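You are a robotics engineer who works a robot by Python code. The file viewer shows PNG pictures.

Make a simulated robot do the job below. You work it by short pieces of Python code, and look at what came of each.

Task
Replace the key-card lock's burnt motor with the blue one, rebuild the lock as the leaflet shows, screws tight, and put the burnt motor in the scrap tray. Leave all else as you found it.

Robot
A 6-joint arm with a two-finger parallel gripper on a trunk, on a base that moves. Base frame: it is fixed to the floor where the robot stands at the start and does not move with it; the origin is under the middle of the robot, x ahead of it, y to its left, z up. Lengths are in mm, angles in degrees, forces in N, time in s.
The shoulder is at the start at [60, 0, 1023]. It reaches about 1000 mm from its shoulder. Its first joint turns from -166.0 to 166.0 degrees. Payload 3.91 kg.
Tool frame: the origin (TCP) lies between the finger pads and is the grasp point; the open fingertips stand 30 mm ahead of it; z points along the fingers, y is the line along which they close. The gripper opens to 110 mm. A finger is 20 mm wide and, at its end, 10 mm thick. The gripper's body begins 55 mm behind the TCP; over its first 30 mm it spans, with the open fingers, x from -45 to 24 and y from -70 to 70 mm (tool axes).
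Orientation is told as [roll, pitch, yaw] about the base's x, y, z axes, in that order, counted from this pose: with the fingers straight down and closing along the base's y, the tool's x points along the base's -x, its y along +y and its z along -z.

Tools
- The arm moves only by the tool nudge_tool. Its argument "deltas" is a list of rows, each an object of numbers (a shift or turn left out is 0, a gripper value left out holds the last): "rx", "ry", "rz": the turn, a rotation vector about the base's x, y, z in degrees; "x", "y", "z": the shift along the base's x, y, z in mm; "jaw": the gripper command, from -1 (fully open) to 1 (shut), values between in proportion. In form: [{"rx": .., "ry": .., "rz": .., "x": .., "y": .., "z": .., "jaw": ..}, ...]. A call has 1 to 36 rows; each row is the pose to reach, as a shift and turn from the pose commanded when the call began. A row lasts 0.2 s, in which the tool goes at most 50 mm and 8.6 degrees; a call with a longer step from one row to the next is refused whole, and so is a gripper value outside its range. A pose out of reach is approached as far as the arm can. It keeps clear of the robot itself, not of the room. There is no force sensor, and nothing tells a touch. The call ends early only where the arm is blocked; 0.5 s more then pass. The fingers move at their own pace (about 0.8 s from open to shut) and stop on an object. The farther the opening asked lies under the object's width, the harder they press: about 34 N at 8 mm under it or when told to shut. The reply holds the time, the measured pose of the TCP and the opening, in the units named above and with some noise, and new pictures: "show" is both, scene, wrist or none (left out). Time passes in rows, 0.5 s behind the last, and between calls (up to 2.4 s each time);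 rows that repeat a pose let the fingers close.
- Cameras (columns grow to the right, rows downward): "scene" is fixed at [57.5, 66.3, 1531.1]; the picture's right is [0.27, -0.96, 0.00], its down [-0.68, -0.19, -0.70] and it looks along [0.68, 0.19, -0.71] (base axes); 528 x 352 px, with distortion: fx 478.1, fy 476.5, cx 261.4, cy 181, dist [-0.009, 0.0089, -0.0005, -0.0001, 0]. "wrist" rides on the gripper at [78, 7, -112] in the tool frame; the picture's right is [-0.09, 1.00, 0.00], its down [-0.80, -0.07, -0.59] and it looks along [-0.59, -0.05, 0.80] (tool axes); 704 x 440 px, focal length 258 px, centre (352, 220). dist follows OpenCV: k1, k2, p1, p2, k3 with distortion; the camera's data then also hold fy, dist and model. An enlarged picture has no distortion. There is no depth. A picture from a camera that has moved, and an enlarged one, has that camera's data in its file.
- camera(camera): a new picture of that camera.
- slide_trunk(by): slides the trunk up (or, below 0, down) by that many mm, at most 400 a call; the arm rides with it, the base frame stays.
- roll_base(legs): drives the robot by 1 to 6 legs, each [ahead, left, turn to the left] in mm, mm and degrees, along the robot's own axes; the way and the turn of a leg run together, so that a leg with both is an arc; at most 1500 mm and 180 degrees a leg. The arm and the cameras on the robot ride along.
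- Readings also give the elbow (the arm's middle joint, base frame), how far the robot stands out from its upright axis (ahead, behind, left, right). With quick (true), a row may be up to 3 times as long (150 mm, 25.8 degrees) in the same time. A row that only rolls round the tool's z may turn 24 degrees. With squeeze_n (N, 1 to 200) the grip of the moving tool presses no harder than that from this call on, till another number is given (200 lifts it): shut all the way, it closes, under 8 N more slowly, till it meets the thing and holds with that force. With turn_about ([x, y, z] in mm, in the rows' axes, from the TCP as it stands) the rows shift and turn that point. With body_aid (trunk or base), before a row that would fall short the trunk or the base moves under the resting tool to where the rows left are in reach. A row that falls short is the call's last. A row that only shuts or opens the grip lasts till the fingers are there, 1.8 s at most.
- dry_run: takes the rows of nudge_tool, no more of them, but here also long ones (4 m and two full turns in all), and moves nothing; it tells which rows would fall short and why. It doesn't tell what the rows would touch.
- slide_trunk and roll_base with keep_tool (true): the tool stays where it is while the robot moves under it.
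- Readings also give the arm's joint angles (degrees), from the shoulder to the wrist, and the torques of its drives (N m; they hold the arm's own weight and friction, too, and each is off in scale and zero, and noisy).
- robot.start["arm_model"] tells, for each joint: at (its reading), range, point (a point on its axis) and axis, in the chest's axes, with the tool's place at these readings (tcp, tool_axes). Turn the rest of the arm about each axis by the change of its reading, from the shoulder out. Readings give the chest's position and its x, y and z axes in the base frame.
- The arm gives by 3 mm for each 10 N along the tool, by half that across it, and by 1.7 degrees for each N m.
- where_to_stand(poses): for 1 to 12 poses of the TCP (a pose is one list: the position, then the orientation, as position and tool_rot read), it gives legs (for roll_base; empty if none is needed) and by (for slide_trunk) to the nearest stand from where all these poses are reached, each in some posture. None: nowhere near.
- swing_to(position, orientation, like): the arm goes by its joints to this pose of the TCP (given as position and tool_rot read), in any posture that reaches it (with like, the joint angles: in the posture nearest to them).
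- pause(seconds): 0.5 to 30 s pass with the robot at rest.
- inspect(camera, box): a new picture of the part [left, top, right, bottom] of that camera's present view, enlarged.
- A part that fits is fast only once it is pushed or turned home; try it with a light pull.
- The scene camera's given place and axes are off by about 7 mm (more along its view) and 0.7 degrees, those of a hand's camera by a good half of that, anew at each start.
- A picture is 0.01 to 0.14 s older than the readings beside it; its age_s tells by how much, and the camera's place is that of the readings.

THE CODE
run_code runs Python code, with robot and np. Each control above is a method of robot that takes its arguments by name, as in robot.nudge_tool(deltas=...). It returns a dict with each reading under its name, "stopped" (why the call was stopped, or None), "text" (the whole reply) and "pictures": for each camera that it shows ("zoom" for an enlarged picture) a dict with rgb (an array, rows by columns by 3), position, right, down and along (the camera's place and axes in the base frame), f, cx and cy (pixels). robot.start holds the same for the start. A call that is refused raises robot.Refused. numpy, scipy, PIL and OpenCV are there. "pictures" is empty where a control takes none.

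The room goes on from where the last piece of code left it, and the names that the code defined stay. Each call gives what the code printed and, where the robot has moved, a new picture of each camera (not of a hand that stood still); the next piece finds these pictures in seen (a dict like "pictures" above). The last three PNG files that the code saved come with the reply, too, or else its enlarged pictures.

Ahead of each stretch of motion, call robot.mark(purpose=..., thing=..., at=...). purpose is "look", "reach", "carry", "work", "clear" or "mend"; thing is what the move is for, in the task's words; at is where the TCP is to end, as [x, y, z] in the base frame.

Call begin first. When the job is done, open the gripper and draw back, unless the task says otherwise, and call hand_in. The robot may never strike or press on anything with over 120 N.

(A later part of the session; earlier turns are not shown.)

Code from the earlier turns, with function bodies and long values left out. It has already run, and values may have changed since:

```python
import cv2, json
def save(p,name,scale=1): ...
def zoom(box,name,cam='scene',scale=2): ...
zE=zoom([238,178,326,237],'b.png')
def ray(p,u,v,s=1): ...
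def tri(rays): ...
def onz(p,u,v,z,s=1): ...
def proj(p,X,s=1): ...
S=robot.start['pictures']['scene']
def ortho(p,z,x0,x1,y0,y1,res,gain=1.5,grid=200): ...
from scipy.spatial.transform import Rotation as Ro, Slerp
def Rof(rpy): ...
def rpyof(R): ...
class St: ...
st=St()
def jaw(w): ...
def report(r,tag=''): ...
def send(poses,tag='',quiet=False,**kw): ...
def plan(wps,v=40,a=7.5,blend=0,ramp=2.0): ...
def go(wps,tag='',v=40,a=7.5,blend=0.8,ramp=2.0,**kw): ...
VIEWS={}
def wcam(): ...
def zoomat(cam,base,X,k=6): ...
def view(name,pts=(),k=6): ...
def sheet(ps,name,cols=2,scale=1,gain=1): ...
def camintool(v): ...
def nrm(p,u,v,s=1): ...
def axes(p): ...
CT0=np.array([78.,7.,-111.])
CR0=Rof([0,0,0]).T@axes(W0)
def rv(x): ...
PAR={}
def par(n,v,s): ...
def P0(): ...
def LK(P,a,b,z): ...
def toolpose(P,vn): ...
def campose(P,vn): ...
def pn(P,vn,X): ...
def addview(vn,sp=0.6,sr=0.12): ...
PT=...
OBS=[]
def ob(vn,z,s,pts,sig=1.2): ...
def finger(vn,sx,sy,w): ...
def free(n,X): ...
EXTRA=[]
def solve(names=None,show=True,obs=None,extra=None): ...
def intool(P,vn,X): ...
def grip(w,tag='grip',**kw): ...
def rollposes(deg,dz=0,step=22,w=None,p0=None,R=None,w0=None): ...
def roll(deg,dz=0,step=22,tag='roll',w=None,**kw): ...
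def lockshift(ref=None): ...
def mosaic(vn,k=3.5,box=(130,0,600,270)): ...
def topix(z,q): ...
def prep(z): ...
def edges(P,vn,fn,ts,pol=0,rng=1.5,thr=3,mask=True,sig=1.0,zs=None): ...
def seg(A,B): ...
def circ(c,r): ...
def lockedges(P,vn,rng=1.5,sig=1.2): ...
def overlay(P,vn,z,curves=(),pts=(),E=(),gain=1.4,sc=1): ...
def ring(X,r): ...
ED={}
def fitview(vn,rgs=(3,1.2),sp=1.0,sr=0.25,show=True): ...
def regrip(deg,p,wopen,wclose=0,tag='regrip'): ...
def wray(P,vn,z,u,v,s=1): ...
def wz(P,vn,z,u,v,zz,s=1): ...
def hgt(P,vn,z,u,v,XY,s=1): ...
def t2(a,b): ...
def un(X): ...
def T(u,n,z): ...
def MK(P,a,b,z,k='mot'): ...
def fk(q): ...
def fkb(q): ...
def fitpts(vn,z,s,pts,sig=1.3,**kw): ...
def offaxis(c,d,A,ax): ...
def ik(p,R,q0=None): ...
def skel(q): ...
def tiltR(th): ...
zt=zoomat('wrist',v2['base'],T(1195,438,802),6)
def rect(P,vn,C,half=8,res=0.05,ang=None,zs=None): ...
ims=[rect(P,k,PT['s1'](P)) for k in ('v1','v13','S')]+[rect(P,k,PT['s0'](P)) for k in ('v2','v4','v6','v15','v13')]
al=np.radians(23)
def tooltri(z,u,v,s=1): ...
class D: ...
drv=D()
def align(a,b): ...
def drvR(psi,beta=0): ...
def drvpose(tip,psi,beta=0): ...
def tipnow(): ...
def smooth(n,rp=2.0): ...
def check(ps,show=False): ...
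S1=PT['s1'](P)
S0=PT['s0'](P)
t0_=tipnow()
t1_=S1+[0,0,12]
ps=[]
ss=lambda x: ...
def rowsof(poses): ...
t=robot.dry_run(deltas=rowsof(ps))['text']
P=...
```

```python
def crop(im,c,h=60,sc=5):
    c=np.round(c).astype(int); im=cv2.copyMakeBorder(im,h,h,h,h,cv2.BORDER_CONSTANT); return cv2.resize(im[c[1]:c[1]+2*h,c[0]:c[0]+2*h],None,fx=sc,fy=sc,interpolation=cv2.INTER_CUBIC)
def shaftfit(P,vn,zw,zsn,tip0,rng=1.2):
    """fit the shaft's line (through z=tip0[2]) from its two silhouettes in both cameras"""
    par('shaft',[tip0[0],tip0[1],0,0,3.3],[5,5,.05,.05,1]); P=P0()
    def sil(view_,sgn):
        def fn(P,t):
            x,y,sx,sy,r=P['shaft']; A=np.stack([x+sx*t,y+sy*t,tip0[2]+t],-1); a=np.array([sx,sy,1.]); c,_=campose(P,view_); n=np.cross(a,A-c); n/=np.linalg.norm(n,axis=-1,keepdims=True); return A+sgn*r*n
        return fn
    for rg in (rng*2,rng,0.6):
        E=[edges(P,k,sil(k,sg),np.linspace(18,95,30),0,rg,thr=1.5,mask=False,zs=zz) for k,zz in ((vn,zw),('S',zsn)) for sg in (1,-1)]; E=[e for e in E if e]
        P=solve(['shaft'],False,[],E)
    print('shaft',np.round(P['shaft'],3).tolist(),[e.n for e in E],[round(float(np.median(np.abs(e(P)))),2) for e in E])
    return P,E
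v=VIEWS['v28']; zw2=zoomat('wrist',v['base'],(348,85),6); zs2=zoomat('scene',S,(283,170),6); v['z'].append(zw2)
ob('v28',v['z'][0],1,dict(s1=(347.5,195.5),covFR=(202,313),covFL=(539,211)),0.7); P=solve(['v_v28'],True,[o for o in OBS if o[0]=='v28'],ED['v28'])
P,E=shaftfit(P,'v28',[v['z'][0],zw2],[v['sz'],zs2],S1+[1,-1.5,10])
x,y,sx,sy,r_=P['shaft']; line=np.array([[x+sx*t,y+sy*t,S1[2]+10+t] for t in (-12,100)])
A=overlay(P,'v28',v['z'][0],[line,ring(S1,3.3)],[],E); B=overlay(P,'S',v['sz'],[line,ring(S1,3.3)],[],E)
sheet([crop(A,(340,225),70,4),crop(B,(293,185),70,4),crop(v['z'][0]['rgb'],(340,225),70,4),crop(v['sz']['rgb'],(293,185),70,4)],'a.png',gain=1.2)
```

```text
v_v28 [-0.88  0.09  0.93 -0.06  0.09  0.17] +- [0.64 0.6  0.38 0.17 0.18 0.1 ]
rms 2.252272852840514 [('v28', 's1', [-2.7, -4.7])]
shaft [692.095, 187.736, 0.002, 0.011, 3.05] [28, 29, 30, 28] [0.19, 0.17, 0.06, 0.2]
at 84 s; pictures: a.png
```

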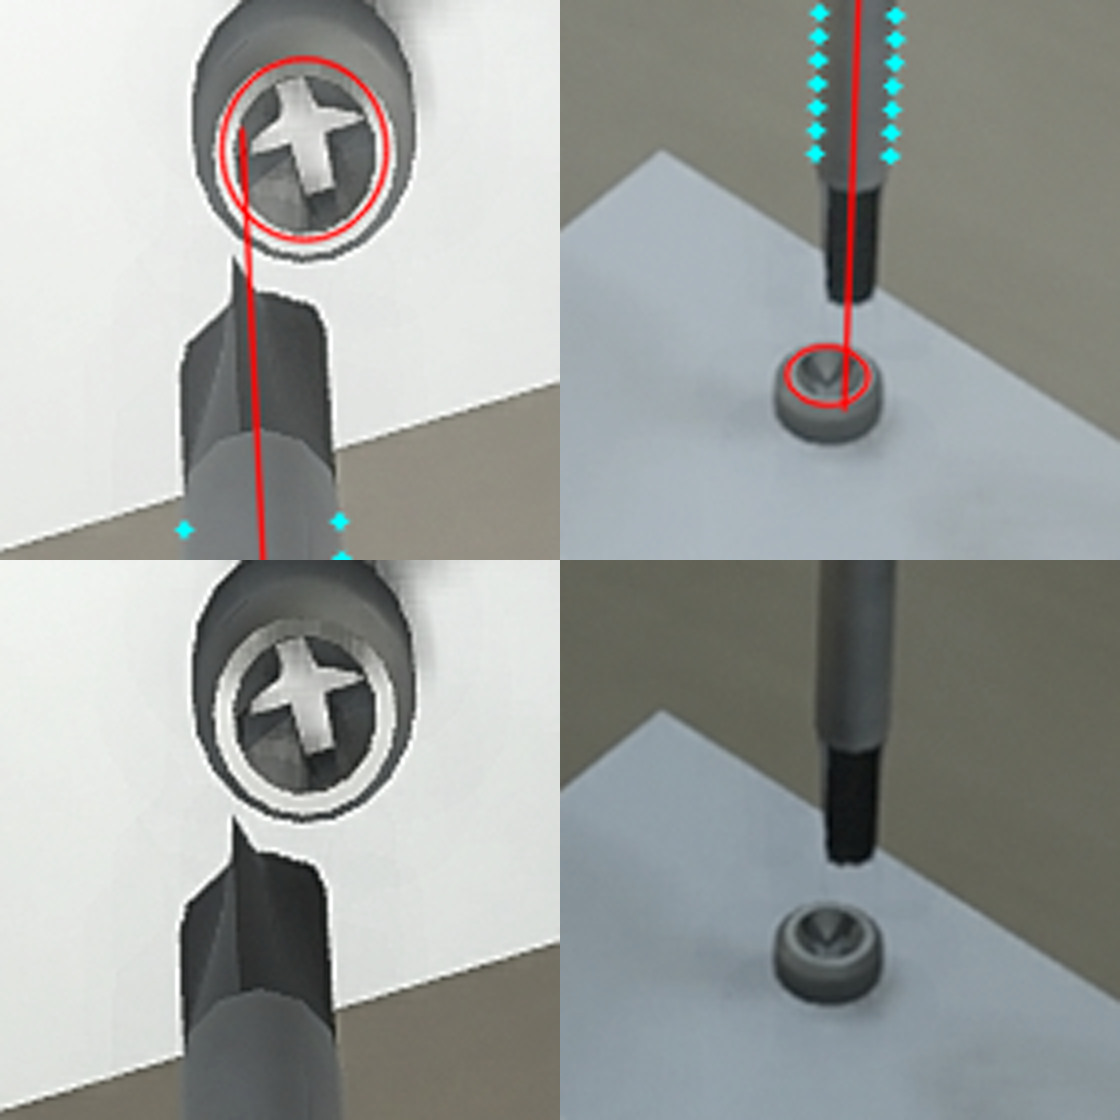

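```python
OBS[:]=[o for o in OBS if o[1] not in ('s0','s1')]
par('rr',2.85,1); PAR['sh'][0][:]=4.6; P=P0()
ER={}
for it in range(3):
    for k,n in (('v1','s1'),('v28','s1'),('v14','s1'),('S','s1'),('S','s0'),('v2','s0'),('v6','s0'),('v13','s0'),('v15','s0'),('v14','s0')):
        ER[k,n]=edges(P,k,circ(PT[n],lambda P:P['rr']),np.linspace(0,2*np.pi,25)[:-1],-1,0.6 if k!='S' else 0.4,thr=4,sig=1.5)
    E=[e for e in ER.values() if e]; P=solve(['s0','s1','sh','rr'],it==2,[],E)
print({k:(e.n,round(float(np.median(np.abs(e(P)))),2)) for k,e in ER.items() if e})
ED['v28']=lockedges(P,'v28',1)
EXTRA[:]=[e for k in ED for e in ED[k]]+E
P=solve(show=['he','sc','lock','cb','s0','s1','sh','rr','v_v28'])
S1=PT['s1'](P); S0=PT['s0'](P); print(S1,S0)
P,E=shaftfit(P,'v28',[v['z'][0],zw2],[v['sz'],zs2],S1+[-1,-1.5,10])
x,y,sx,sy,r_=P['shaft']; A0=np.array([x,y,S1[2]+10]); a0=np.array([sx,sy,1]); a0/=np.linalg.norm(a0)
def alongax(vn,z,u,v_,rad):
    c,d=wray(P,vn,z,u,v_); h=c-A0; h-=a0*(h@a0); h/=np.linalg.norm(h); return offaxis(c,d,A0+rad*h,a0)
print('wrist fin corner',alongax('v28',v['z'][0],270+235/4-.4,155+256/4-.4,2.8),'side corners',alongax('v28',v['z'][0],270+184/4-.4,155+346/4-.4,-0.5),alongax('v28',v['z'][0],270+322/4-.4,155+310/4-.4,0.5),'neck',alongax('v28',v['z'][0],270+260/4-.4,155+430/4-.4,2.9))
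print('scene bottom',alongax('S',v['sz'],223+290/4-.4,115+305/4-.4,2.0),alongax('S',v['sz'],223+290/4-.4,115+305/4-.4,0),'neck',alongax('S',v['sz'],223+292/4-.4,115+192/4-.4,2.9))
p_,R_=toolpose(P,'v28'); print('axis in tool',R_.T@(A0-p_),R_.T@-a0*100)
```

```text
s0 [-33.05] +- [0.03]
s1 [202.91] +- [0.06]
sh [3.96] +- [0.06]
rr [2.86] +- [0.02]
{('v1', 's1'): (24, 0.1), ('v28', 's1'): (23, 0.06), ('S', 's1'): (24, 0.4), ('S', 's0'): (24, 0.34), ('v2', 's0'): (24, 0.13), ('v6', 's0'): (24, 0.18), ('v13', 's0'): (24, 0.17), ('v15', 's0'): (24, 0.09), ('v14', 's0'): (16, 0.01)}
he [-2.18 -0.57  2.93  0.18  0.03 -0.27] +- [0.32 0.22 0.53 0.06 0.07 0.08]
sc [ 5.08 -2.83 -7.28  0.12  0.1  -0.48] +- [1.35 1.69 2.41 0.12 0.12 0.08]
lock [513.19 281.76 833.06 -27.08] +- [0.26 0.23 0.59 0.08]
cb [29.53] +- [0.07]
s0 [-33.05] +- [0.13]
s1 [202.92] +- [0.47]
sh [3.96] +- [0.08]
v_v28 [-0.51  0.02  0.91 -0.04  0.16  0.15] +- [0.72 0.65 0.5  0.17 0.19 0.11]
rr [2.86] +- [0.02]
rms 0.5302292126467171 [('v2', 'f_v2_-1_-1', [1.1, 2.5]), ('v2', 'f_v2_1_1', [-2.2, 0.4])]
[693.87 189.38 837.01] [483.76 296.81 837.01]
shaft [692.155, 187.753, 0.003, 0.012, 3.049] [28, 29, 30, 29] [0.2, 0.05, 0.05, 0.22]
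wrist fin corner (np.float64(4.023000360934634), np.float64(-0.501918440823254)) side corners (np.float64(3.763010700390414), np.float64(-2.665398534522465)) (np.float64(3.7056066795292075), np.float64(2.77100582304184)) neck (np.float64(17.04993475192624), np.float64(0.133076258761346))
scene bottom (np.float64(2.4944603249751336), np.float64(-0.1963513628382567)) (np.float64(0.409379677195962), np.float64(-0.19696170360428553)) neck (np.float64(16.525207412081247), np.float64(-0.04099922326993335))
axis in tool [ 62.41  -1.59 180.45] [38.48 -0.88 92.29]
at 84 s; pictures: none, as the robot has not moved
```

```python
drv.tip=R_.T@(A0+2.5*a0-p_); drv.ax=R_.T@-a0; print(drv.tip,drv.ax)
def tipmove(tip,psi,n=None,tag='tip',v=4,**kw):
    t0=tipnow(); n=n or max(1,int(np.ceil(np.linalg.norm(np.array(tip)-t0)/v))+1); psi0=drv.psi
    ps=[drvpose(t0+(np.array(tip)-t0)*s,psi0+(psi-psi0)*s) for s in (smooth(n,1.5) if n>2 else np.arange(1,n+1)/n)]
    drv.psi=psi
    while len(ps)>36: send(ps[:36],tag,quiet=True,**kw); ps=ps[36:]
    return send(ps,tag,**kw)
drv.psi=-38
NV=[100]
def tiplook(C,show=True,name='a.png'):
    global P
    NV[0]+=1; vn='t%d'%NV[0]; v=view(vn,[C+[0,0,6],C+[0,0,55]],6); mosaic(vn,4,box=(200,0,520,200)); P=fitview(vn,(2.5,1),show=False)
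    v['sz']=[zoomat('scene',S,topix(S,pn(P,'S',C+[0,0,h])),6) for h in (10,65)]
    p_,R_=toolpose(P,vn); tp=p_+R_@drv.tip
    print(vn,'hand delta',P['v_'+vn],'n',sum(e.n for e in ED[vn]),'tip by hand pose - C',tp-C)
    try:
        P,E=shaftfit(P,vn,v['z'][:2],v['sz'],tp); x,y,sx,sy,_=P['shaft']; print('   tip by shaft - C',np.array([x,y])-C[:2],'in tool',R_.T@(np.array([x,y,tp[2]])-p_))
    except Exception as e: print('no shaft fit',e)
    if show:
        zw,zs=v['z'][0],v['sz'][0]; cw=topix(zw,pn(P,vn,C+[0,0,3])); cs=topix(zs,pn(P,'S',C+[0,0,3]))
        sheet([crop(zw['rgb'],cw,70,4),crop(zs['rgb'],cs,56,5)],name,gain=1.3)
    return vn,tp-C
robot.mark(purpose='reach',thing="the far cover screw",at=drvpose(S1,-38)[0].round().tolist())
tipmove(S1+[0.4,0,1.8],-38)
tiplook(S1)
```

```text
[ 61.45  -1.57 178.15] [ 0.38 -0.01  0.92]
tip t 84.9 cmd [ 684.87  196.58 1026.9 ] rpy [0.7, -22.5, -38.2] dp [ 0.03 -0.18  2.6 ] dr [ 0.19  0.02 -0.03] w 32.6 q [-49.5, 30.9, 0.0, 86.6, -12.7, 81.5, 151.2] tau [0.05, -14.74, -0.87, -9.5, -1.4, 0.29, 0.1] 
   EXTRA joints allow a turn about the tool's z of [20.0, -320.0]
t101 hand delta [-0.64  0.36  0.79  0.04  0.09  0.02] n 35 tip by hand pose - C [-0.55  0.5   2.57]
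shaft [693.621, 189.657, 0.002, -0.001, 3.059] [27, 28, 28, 28] [0.14, 0.14, 0.1, 0.17]
   tip by shaft - C [-0.25  0.28] in tool [ 61.1   -1.56 178.29]
at 85 s; pictures: scene, wrist, a.png
```

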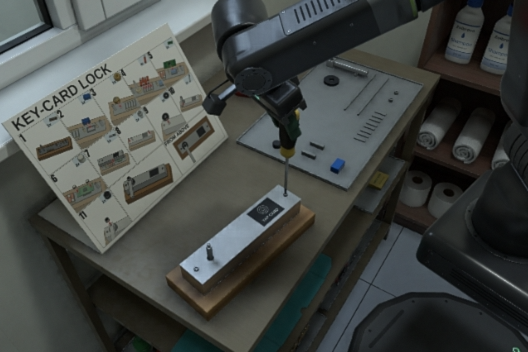

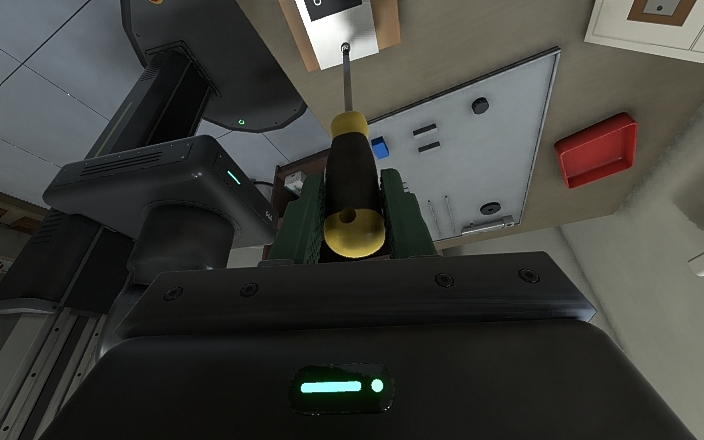

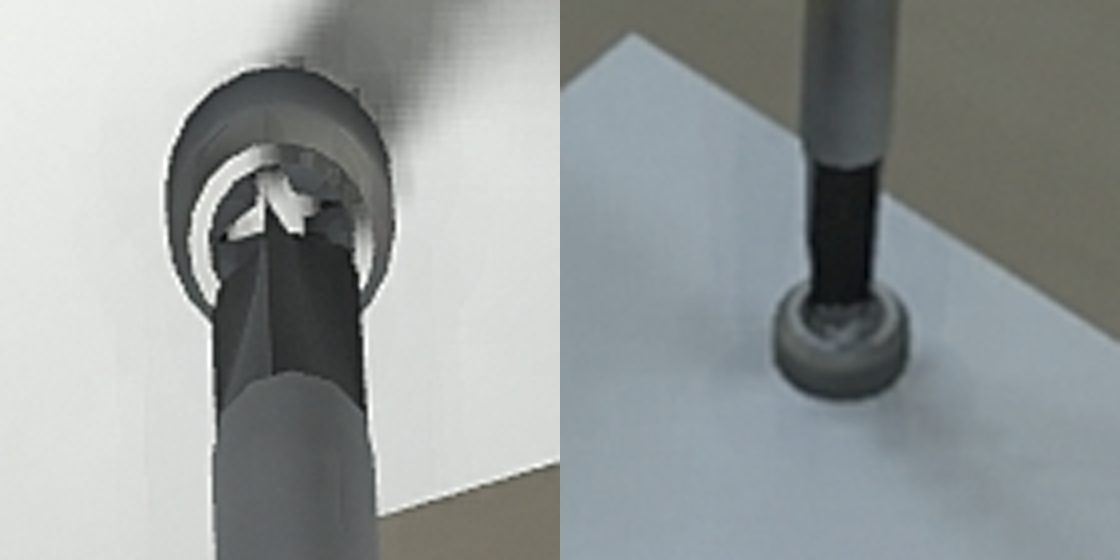

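```python
robot.mark(purpose='work',thing="the far cover screw",at=drvpose(S1-[0,0,5],232)[0].round().tolist())
tipmove(S1+[0.6,-0.25,-6.0],-38,v=2.5)
tiplook(S1)
```

```text
tip t 86.0 cmd [ 685.07  196.33 1019.1 ] rpy [0.5, -22.5, -38.2] dp [-1.37 -0.23  5.9 ] dr [ 0.05  0.13 -0.11] w 32.6 q [-49.4, 31.4, 0.0, 86.8, -12.6, 81.0, 151.1] tau [-0.04, -11.33, -0.77, -7.11, -0.53, -0.85, 0.09] 
   EXTRA joints allow a turn about the tool's z of [20.0, -320.0]
t102 hand delta [-0.45  0.42  4.38 -0.01  0.05  0.06] n 35 tip by hand pose - C [ 0.    0.15 -1.63]
shaft [694.1, 189.41, -0.0, 0.001, 3.052] [27, 28, 29, 28] [0.14, 0.16, 0.27, 0.19]
   tip by shaft - C [0.23 0.03] in tool [ 61.22  -1.53 178.24]
at 86 s; pictures: scene, wrist, a.png
```

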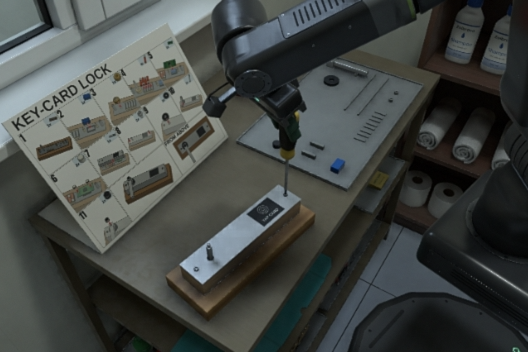

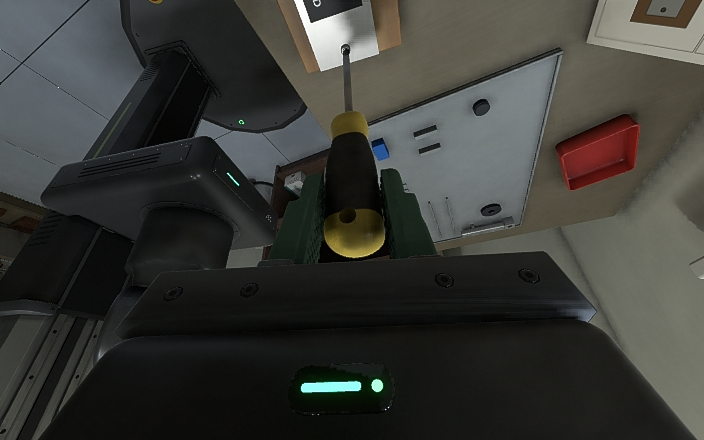

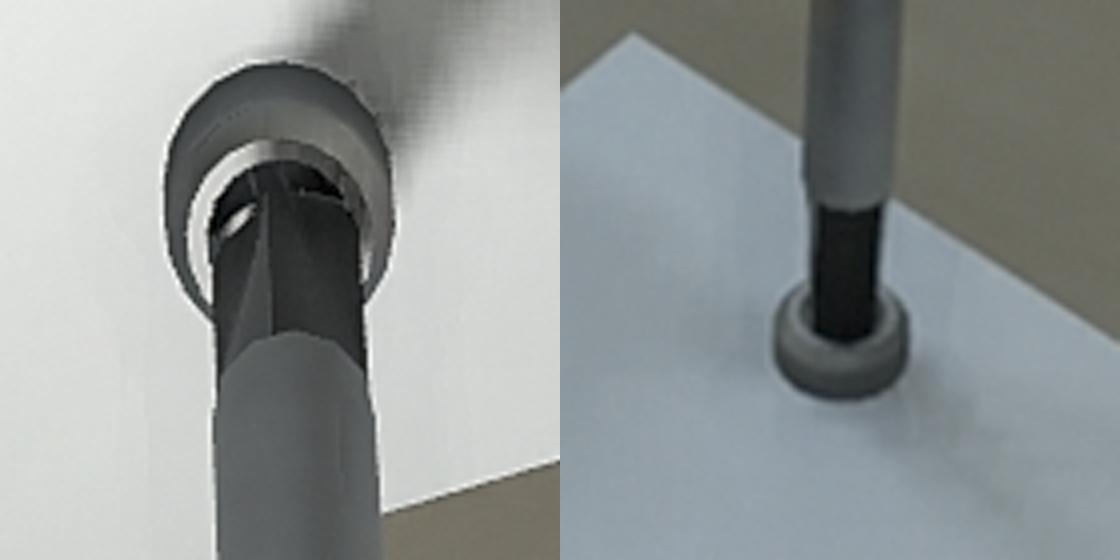

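```python
def cone(deg,tip=None,step=8,tag='cone',**kw):
    n=int(np.ceil(abs(deg)/step))+2 if abs(deg)>20 else int(np.ceil(abs(deg)/step*2))
    return tipmove(tipnow() if tip is None else tip,drv.psi+deg,n,tag,**kw)
cone(40,S1+[0.3,-0.1,-6.0],step=5)
tiplook(S1); lockshift()
```

```text
cone t 88.5 cmd [ 682.34  188.76 1019.1 ] rpy [0.6, -22.7, 1.8] dp [-1.24 -1.66  6.7 ] dr [ 0.05 -0.07 -0.07] w 32.6 q [-53.9, 25.5, 0.0, 97.8, -23.3, 66.6, 122.8] tau [0.43, -9.48, -1.08, -6.34, 0.05, -0.76, 0.1] 
   EXTRA joints allow a turn about the tool's z of [50.0, -290.0]
t103 hand delta [-0.39 -0.08  4.42  0.05 -0.04 -0.03] n 36 tip by hand pose - C [ 0.05 -0.01 -1.57]
shaft [694.491, 189.503, 0.007, -0.002, 3.05] [27, 27, 29, 29] [0.31, 0.28, 0.33, 0.18]
   tip by shaft - C [0.62 0.12] in tool [ 60.92  -1.45 178.37]
lock shift px(0.3mm): [(0, 0, 1.0), (1, 1, 0.99)]
at 88 s; pictures: scene, wrist, a.png
```

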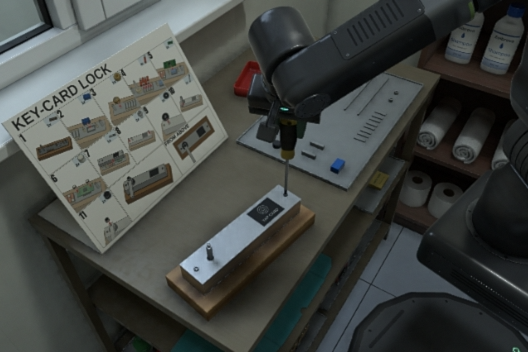

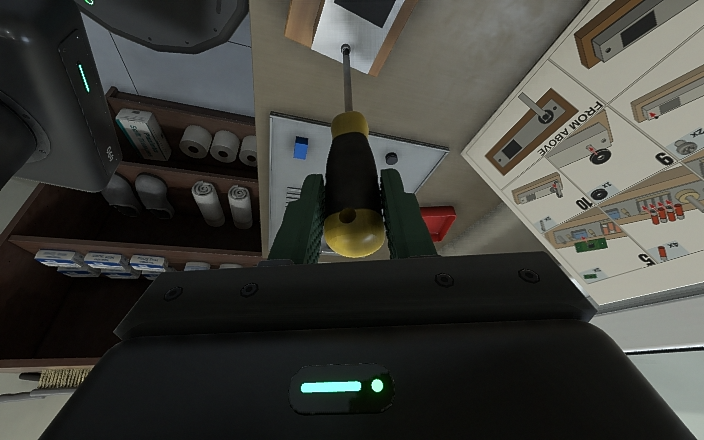

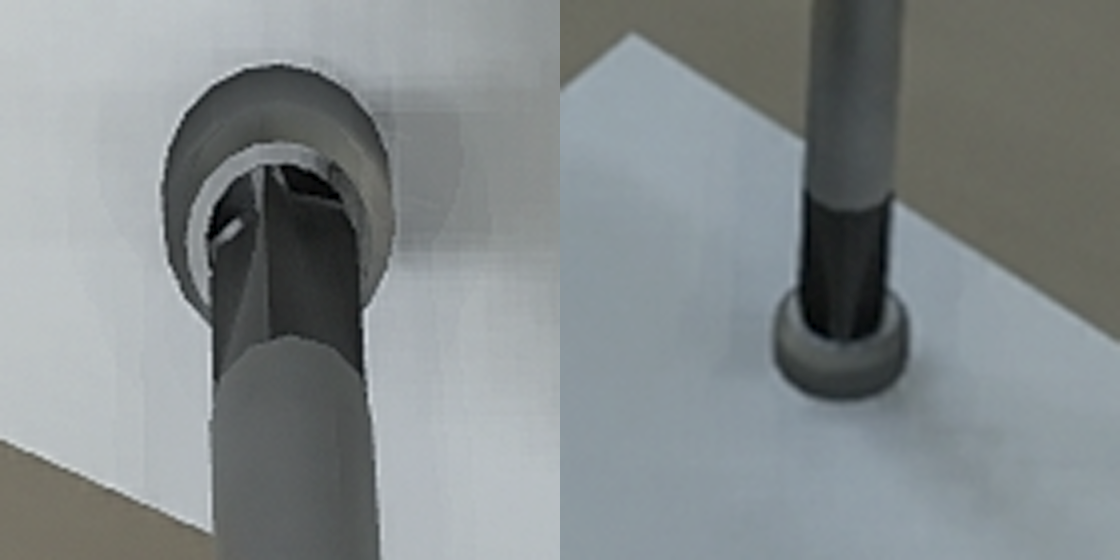

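```python
cone(230,S1+[0.2,0,-5.0])
tiplook(S1)
```

```text
cone t 94.9 cmd [ 701.27  198.77 1020.1 ] rpy [0.5, -22.6, -128.2] dp [ 0.63 -1.07  6.1 ] dr [ 0.05  0.01 -0.11] w 32.6 q [-34.2, 31.7, 0.0, 80.8, 14.6, 85.1, -141.5] tau [0.3, -11.49, -0.75, -6.94, -0.63, -0.52, 0.06] 
   EXTRA joints allow a turn about the tool's z of [310.0, -30.0]
t104 hand delta [ 0.1   0.44  3.92 -0.09  0.1  -0.41] n 96 tip by hand pose - C [-0.11  0.19 -1.06]
shaft [693.901, 189.296, -0.003, -0.002, 3.06] [25, 27, 29, 29] [0.23, 0.2, 0.32, 0.14]
   tip by shaft - C [ 0.03 -0.08] in tool [ 61.34  -1.29 178.2 ]
at 95 s; pictures: scene, wrist, a.png
```

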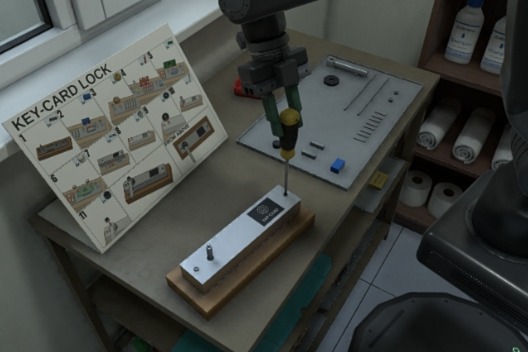

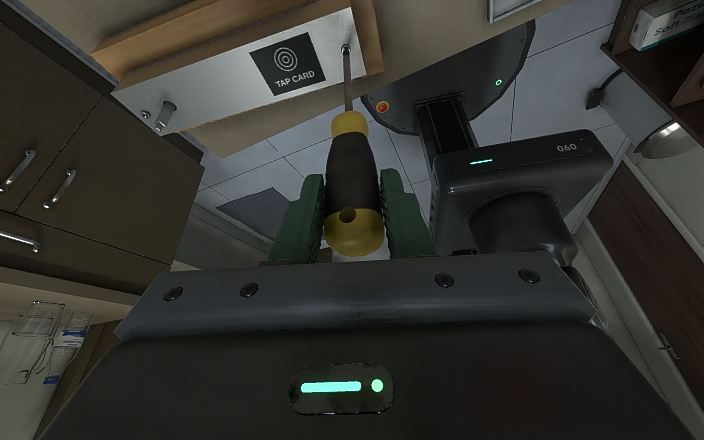

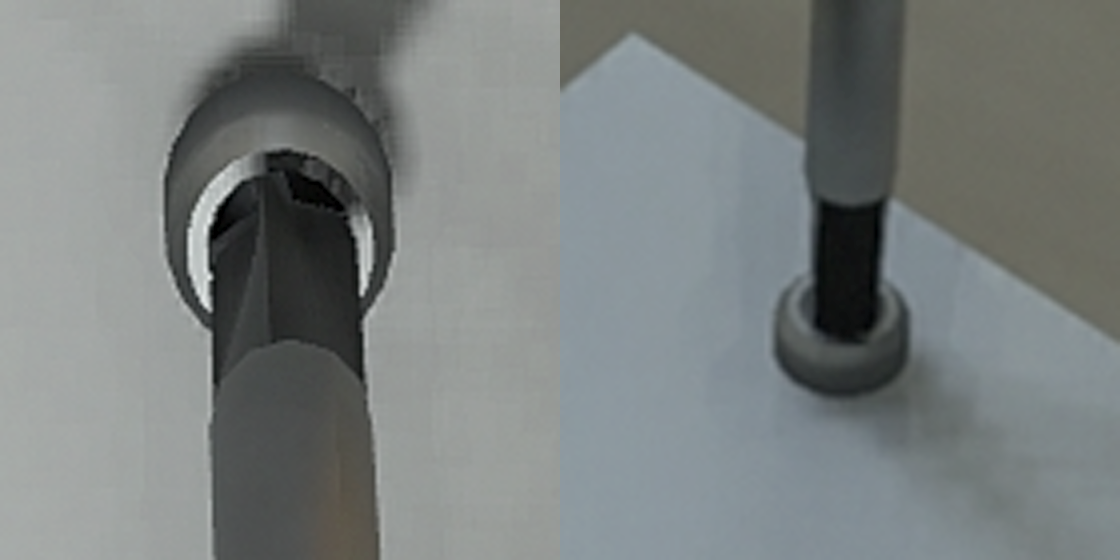

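```python
def windback(C,psi,h=5,end=1.8,step=17,C2=None):
    t0=tipnow(); C=np.array(C); C2=C if C2 is None else np.array(C2); psi0=drv.psi; up=np.array([t0[0],t0[1],C[2]+h])
    ps=[drvpose(t0+(up-t0)*s,psi0) for s in (0.45,1.0,1.0)][:3]
    n=int(np.ceil(abs(psi-psi0)/step))+2
    for s in smooth(n,2.5): ps.append(drvpose(up+(C2+[0,0,h]-up)*s,psi0+(psi-psi0)*s))
    ps+=[drvpose(C2+[0,0,h+(end-h)*s],psi) for s in (0.3,0.7,1.0)]
    drv.psi=psi; return send(ps,'windback',quick=True)
def screwh(C,vn,hs=np.arange(-1,8,0.1)):
    """height of the screw's recess ring above C, from the scene camera and the hand camera"""
    par('scr',[C[0],C[1],C[2]],[.3,.3,5]); out=[]
    v=VIEWS[vn]; fn=circ(lambda P:P['scr'],lambda P:P['rr']); P=P0()
    for rg in (0.9,0.5):
        E=[e for e in (edges(P,vn,fn,np.linspace(0,2*np.pi,25)[:-1],-1,rg,thr=4,sig=1.5,zs=v['z'][:1]),edges(P,'S',fn,np.linspace(0,2*np.pi,25)[:-1],-1,rg*.6,thr=4,sig=1.5,zs=v['sz'][:1])) if e]
        P=solve(['scr'],False,[],E)
    print('screw top - C',P['scr']-C,[e.n for e in E]); return P['scr']
windback(S1+[0.4,-0.2,0.6],-43)
vn,_=tiplook(S1); screwh(S1+[0,0,.6],vn)
```

```text
windback t 100.2 cmd [ 685.54  197.17 1027.5 ] rpy [0.6, -22.5, -43.1] dp [ 0.06 -0.87  1.1 ] dr [0.13 0.06 0.03] w 32.6 q [-48.7, 31.4, 0.0, 85.7, -11.2, 82.7, 154.6] tau [-0.11, -15.8, -1.24, -9.81, -1.29, 0.51, 0.06] 
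   EXTRA joints allow a turn about the tool's z of [10.0, -320.0]
t105 hand delta [-0.15  0.1  -0.2   0.01  0.08  0.06] n 35 tip by hand pose - C [ 0.   -0.07  2.19]
shaft [693.675, 190.187, 0.004, -0.007, 3.057] [27, 27, 29, 28] [0.21, 0.29, 0.11, 0.18]
   tip by shaft - C [-0.19  0.81] in tool [ 62.14  -1.06 177.87]
screw top - C [ 0.07  0.13 -0.01] [13, 13]
at 100 s; pictures: scene, wrist, a.png
```

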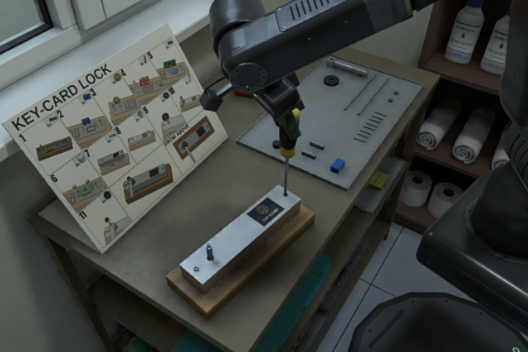

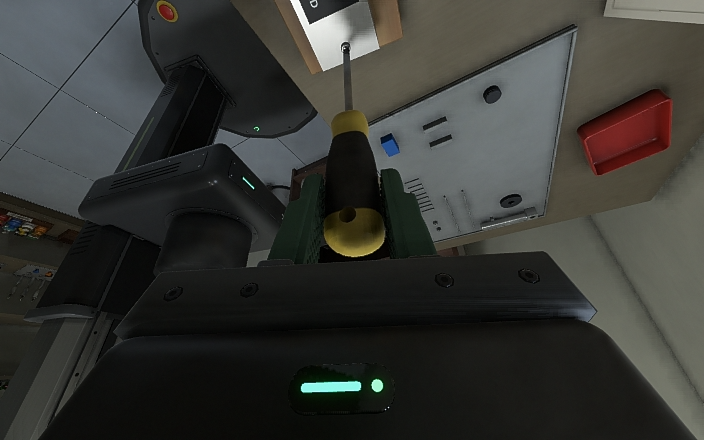

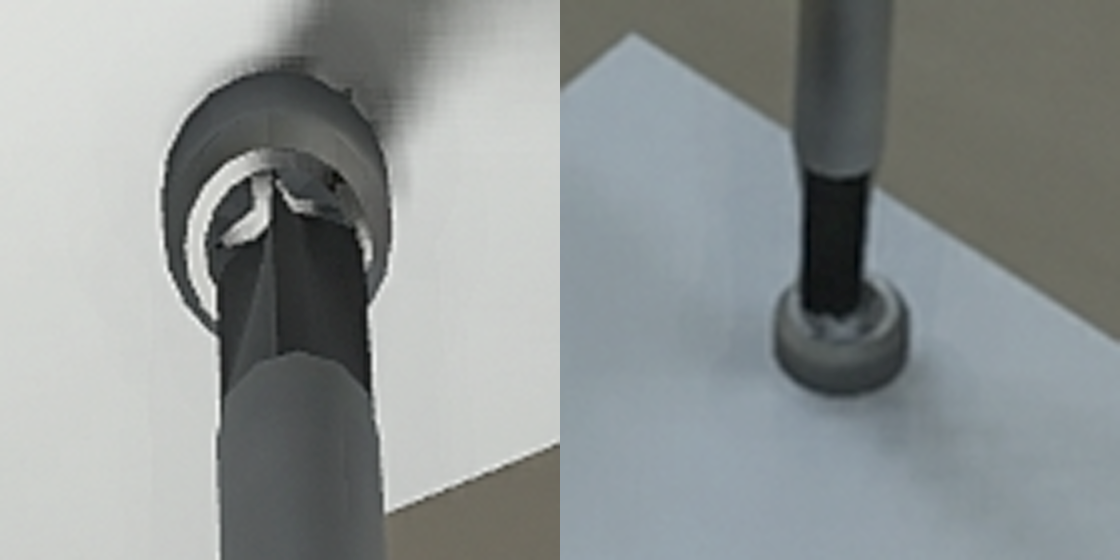

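```python
def stroke(C,h,psi1,psi0,press=3.0,back=True,pitch=0.8):
    """C: tight screw's top; h: its present rise. Uses the last shaft fit for the entry."""
    off=P['shaft'][:2]-C[:2]; t=tipnow(); seat=C[2]+h-1.6-press
    ent=np.array([t[0]-off[0],t[1]-off[1],t[2]]); psi=drv.psi; dh=(psi1-psi)/360*pitch
    ps=[drvpose(ent+[0,0,-0.3],psi)]+[drvpose([ent[0],ent[1],t[2]+(seat-t[2])*s],psi) for s in (0.35,0.7,1.0)]
    n=int(np.ceil(abs(psi1-psi)/8.2))+2
    for s in smooth(n):
        xy=ent[:2]+(C[:2]+[0.2,0]-ent[:2])*min(1,s*3); ps.append(drvpose([xy[0],xy[1],seat+dh*s],psi+(psi1-psi)*s))
    drv.psi=psi1
    if len(ps)>36: send(ps[:4],'seat',quiet=True); ps=ps[4:]
    while len(ps)>36: send(ps[:36],'stroke',quiet=True); ps=ps[36:]
    send(ps,'stroke')
    return h+dh
h1=stroke(S1,0.6,232,-43)
vn,_=tiplook(S1+[0,0,h1],name='b.png')
windback(S1+[0.4,-0.6,h1],-43,end=2.5)
vn,_=tiplook(S1+[0,0,h1]); screwh(S1+[0,0,h1],vn); print(h1)
```

```text
stroke t 108.8 cmd [ 701.27  198.77 1021.71] rpy [0.5, -22.7, -128.1] dp [ 1.03 -0.57  4.29] dr [-0.03  0.08 -0.01] w 32.6 q [-34.1, 31.7, 0.0, 80.7, 14.7, 85.3, -141.8] tau [-0.14, -12.78, -1.03, -6.84, -1.14, -0.48, 0.17] 
   EXTRA joints allow a turn about the tool's z of [310.0, -30.0]
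t106 hand delta [ 0.42  0.64  3.32 -0.11  0.2   0.04] n 96 tip by hand pose - C [-0.02  0.29 -1.24]
shaft [693.937, 189.318, 0.002, 0.003, 3.067] [26, 27, 29, 27] [0.19, 0.09, 0.3, 0.19]
   tip by shaft - C [ 0.07 -0.06] in tool [ 61.25  -1.29 178.23]
windback t 114.1 cmd [ 685.54  196.77 1028.81] rpy [0.3, -22.7, -43.2] dp [-0.64 -0.77  1.79] dr [-0.21  0.11 -0.19] w 32.5 q [-48.7, 31.6, 0.0, 85.2, -11.0, 83.4, 154.6] tau [-0.03, -15.25, -0.74, -9.46, -1.37, 0.28, 0.08] 
   EXTRA joints allow a turn about the tool's z of [10.0, -320.0]
t107 hand delta [-0.48 -0.04 -0.2  -0.06  0.1  -0.04] n 33 tip by hand pose - C [-0.42 -0.84  2.29]
shaft [693.458, 189.148, -0.004, 0.003, 3.051] [27, 27, 29, 26] [0.18, 0.16, 0.23, 0.18]
   tip by shaft - C [-0.41 -0.23] in tool [ 61.83  -1.12 177.99]
screw top - C [0.01 0.02 0.17] [12, 13]
1.2111111111111112
at 114 s; pictures: scene, wrist, b.png, a.png
```

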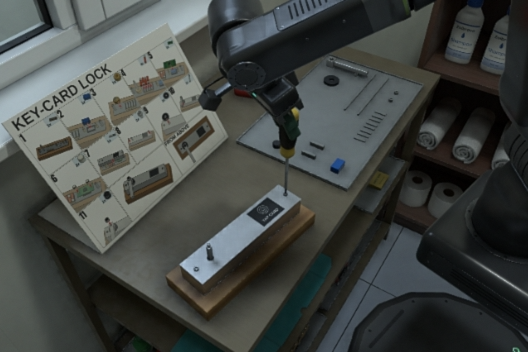

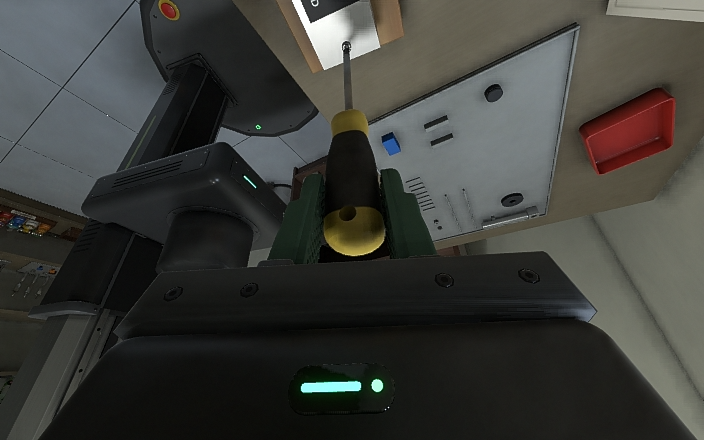

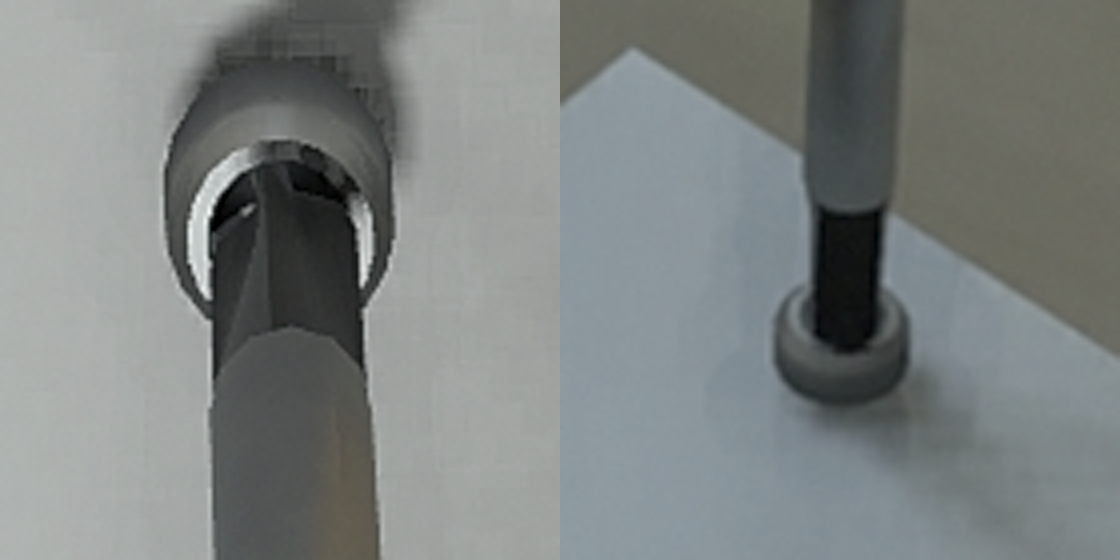

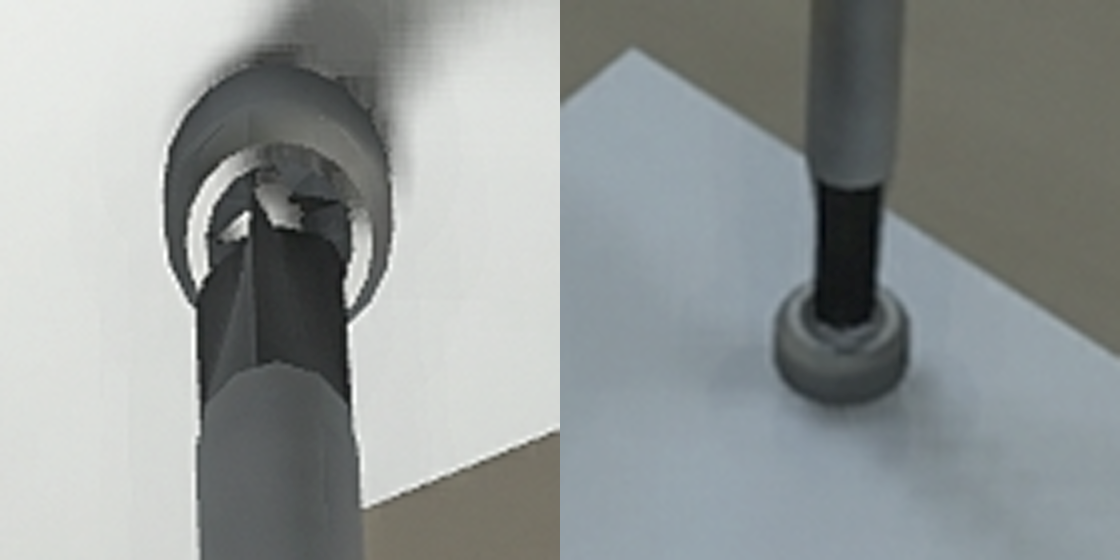

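```python
h1=stroke(S1,1.38,232,-43,pitch=1.0)
vn,_=tiplook(S1+[0,0,h1],name='b.png')
windback(S1+[0.5,-0.4,h1],-41,end=2.5)
vn,_=tiplook(S1+[0,0,h1]); screwh(S1+[0,0,h1],vn); print(h1)
```

```text
stroke t 122.8 cmd [ 701.27  198.77 1022.64] rpy [0.6, -22.8, -128.5] dp [ 0.03 -1.77  4.96] dr [-0.16  0.07 -0.37] w 32.5 q [-34.2, 31.7, 0.0, 80.5, 14.7, 85.6, -141.4] tau [0.66, -12.82, -0.88, -7.65, -1.2, -0.71, 0.05] 
   EXTRA joints allow a turn about the tool's z of [310.0, -30.0]
t108 hand delta [-0.13  0.52  3.31 -0.26  0.17 -0.16] n 96 tip by hand pose - C [-0.53 -0.3  -1.22]
shaft [693.899, 189.304, 0.003, 0.007, 3.067] [27, 27, 29, 29] [0.18, 0.23, 0.15, 0.16]
   tip by shaft - C [ 0.03 -0.07] in tool [ 61.93  -1.27 177.95]
windback t 128.0 cmd [ 685.36  196.66 1029.74] rpy [0.3, -22.6, -41.2] dp [-0.76  0.64  2.76] dr [-0.15  0.18 -0.19] w 32.5 q [-49.0, 31.2, 0.0, 85.5, -11.5, 83.0, 153.2] tau [0.23, -15.14, -0.91, -9.93, -1.26, 0.46, 0.05] 
   EXTRA joints allow a turn about the tool's z of [20.0, -320.0]
t109 hand delta [-1.08  0.37  0.54  0.    0.16 -0.12] n 35 tip by hand pose - C [-1.11 -0.04  3.02]
shaft [692.077, 190.439, 0.001, -0.001, 3.06] [27, 27, 29, 27] [0.15, 0.19, 0.06, 0.22]
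   tip by shaft - C [-1.79  1.06] in tool [ 62.6   -1.19 177.68]
screw top - C [-0.17  0.05  0.78] [19, 15]
2.1438888888888887
at 128 s; pictures: scene, wrist, b.png, a.png
```

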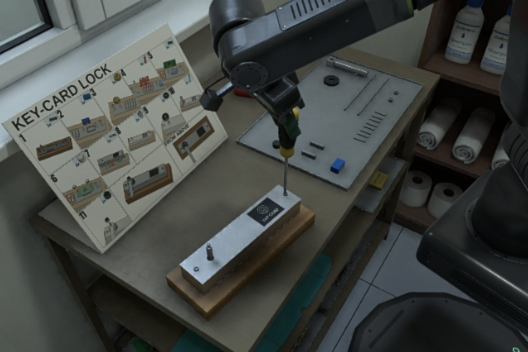

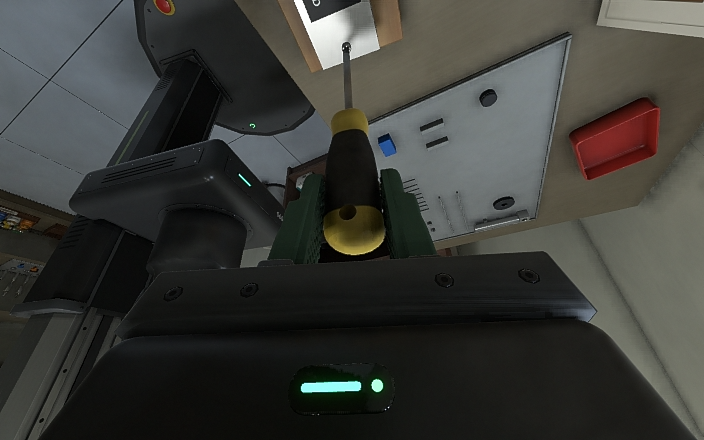

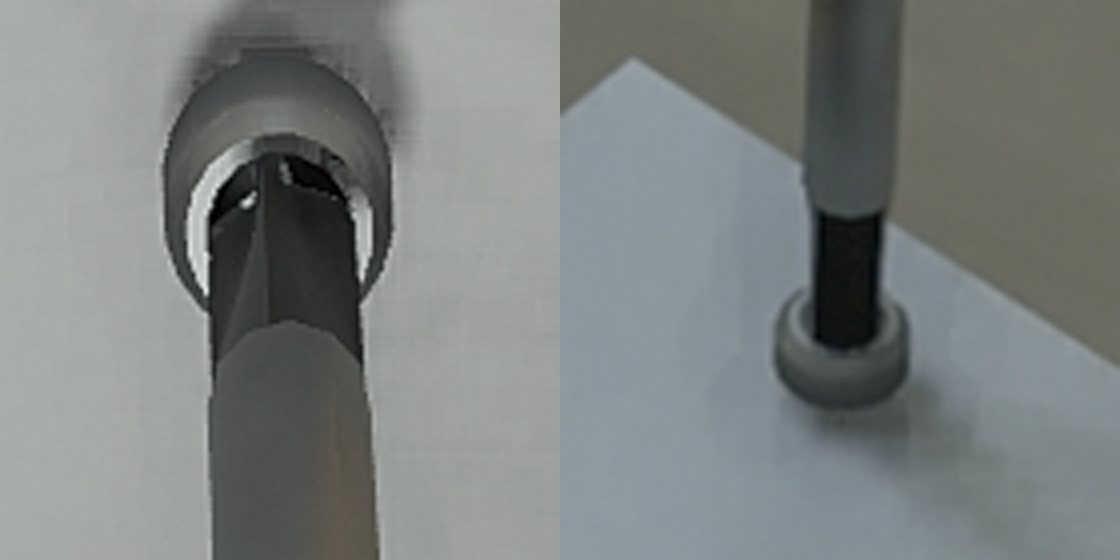

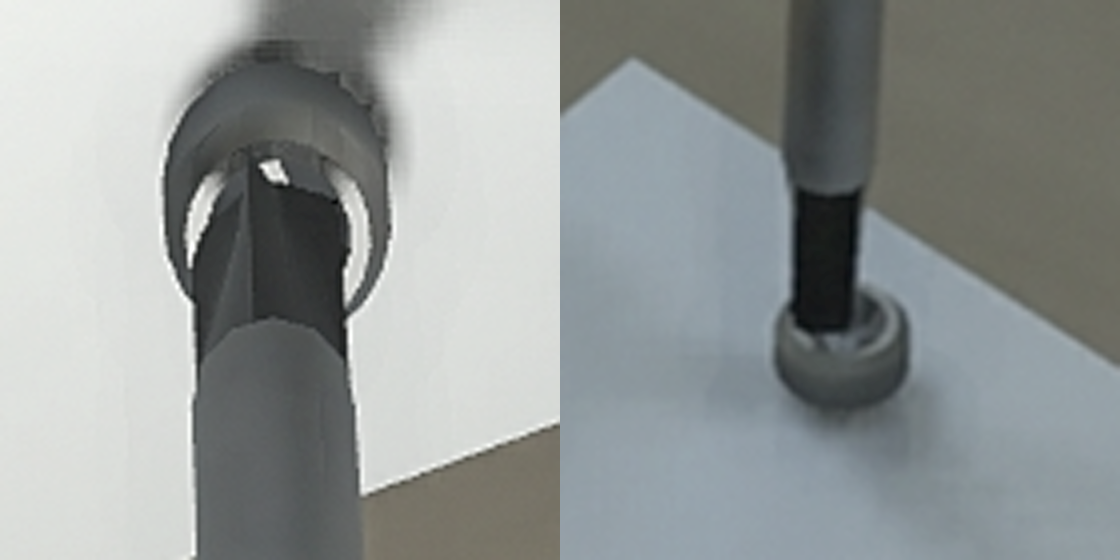

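```python
def vpatch(z,C,zr=(-14,6),half=6,res=0.1):
    c,_=campose(P,'S'); h=np.array([c[0]-C[0],c[1]-C[1],0]); h/=np.linalg.norm(h); l=np.array([-h[1],h[0],0])
    G=np.array(C)+np.arange(-half,half,res)[None,:,None]*l+np.arange(zr[1],zr[0],-res)[:,None,None]*np.array([0,0,1.])
    px=topix(z,pn(P,'S',G)); return cv2.remap(z['rgb'],px[...,0].astype(np.float32),px[...,1].astype(np.float32),cv2.INTER_CUBIC)
def headrise(z,C,ref):
    g=lambda a:cv2.GaussianBlur(a.mean(2).astype(np.float32),(0,0),2)
    T_=g(vpatch(ref,C,(-10.5,-4.5),5.5)); I=g(vpatch(z,C,(-12.5,3.5),7.5)); m=cv2.matchTemplate(I,T_,cv2.TM_CCOEFF_NORMED); _,mx,_,l=cv2.minMaxLoc(m)
    return round(8-l[1]*0.1,2),round(l[0]*.1-2,2),round(mx,2)
ims=[]
for k in ['t%d'%i for i in range(101,110)]:
    print(k,headrise(VIEWS[k]['sz'][0],S1,zE)); ims.append(vpatch(VIEWS[k]['sz'][0],S1,(-14,16)))
sheet(ims,'a.png',cols=9,gain=1.4)
```

```text
t101 (0.0, 0.0, 0.99)
t102 (0.0, 0.1, 0.99)
t103 (0.0, 0.1, 0.99)
t104 (0.2, 0.3, 0.94)
t105 (0.3, 0.1, 0.99)
t106 (0.6, 0.3, 0.9)
t107 (0.7, 0.1, 0.96)
t108 (-1.9, 1.8, 0.85)
t109 (1.0, 0.1, 0.93)
at 128 s; pictures: a.png
```

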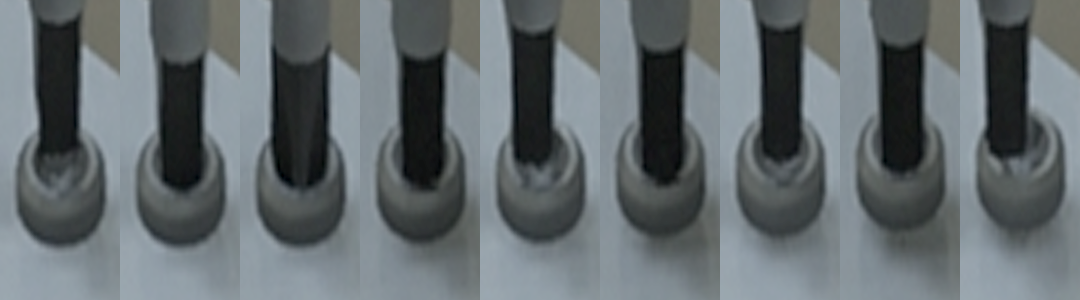

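```python
drv.tip=np.array([62.4,-1.2,177.75])
def hrise(vn,C):
    z=VIEWS[vn]['sz'][0]; p=vpatch(z,C,(-14,8),6).astype(np.float32).mean(2); return p
h1=stroke(S1,1.55,232,-43,pitch=0.7)
vn,_=tiplook(S1+[0,0,h1],name='b.png')
windback(S1+[0.5,-0.3,h1],-41,end=3)
vn,_=tiplook(S1+[0,0,h1]); print(h1)
sheet([vpatch(VIEWS['t%d'%i]['sz'][0],S1,(-14,16)) for i in range(NV[0]-4,NV[0]+1)],'c.png',cols=5,gain=1.4,scale=2)
```

```text
stroke t 136.7 cmd [ 700.35  198.19 1022.57] rpy [0.4, -22.9, -128.2] dp [ 1.15 -0.89  5.83] dr [-0.13  0.27 -0.15] w 32.5 q [-34.2, 31.7, 0.0, 80.5, 14.7, 85.8, -141.6] tau [0.16, -11.1, -0.86, -6.31, -0.8, -1.42, 0.07] 
   EXTRA joints allow a turn about the tool's z of [310.0, -30.0]
t110 hand delta [ 0.94 -0.22  3.86 -0.02  0.35  0.09] n 71 tip by hand pose - C [ 0.02 -0.3  -0.69]
shaft [693.819, 189.15, 0.01, 0.006, 3.051] [26, 27, 29, 28] [0.34, 0.1, 0.22, 0.17]
   tip by shaft - C [-0.05 -0.23] in tool [ 62.42  -1.3  177.74]
windback t 142.0 cmd [ 685.9   195.81 1030.17] rpy [0.4, -22.7, -41.3] dp [-1.   -1.21  1.83] dr [-0.15  0.04 -0.25] w 32.5 q [-49.0, 31.0, 0.0, 85.9, -11.6, 83.0, 153.3] tau [0.82, -14.73, -0.92, -9.74, -1.27, 0.51, 0.11] 
   EXTRA joints allow a turn about the tool's z of [20.0, -320.0]
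t111 hand delta [-0.53 -0.77  0.19 -0.15 -0.01 -0.11] n 31 tip by hand pose - C [-0.03 -1.59  3.21]
shaft [692.975, 188.585, 0.0, -0.001, 3.044] [27, 27, 29, 27] [0.23, 0.18, 0.13, 0.18]
   tip by shaft - C [-0.89 -0.79] in tool [ 63.48  -1.17 177.3 ]
2.0808333333333335
at 142 s; pictures: scene, wrist, b.png, a.png, c.png
```

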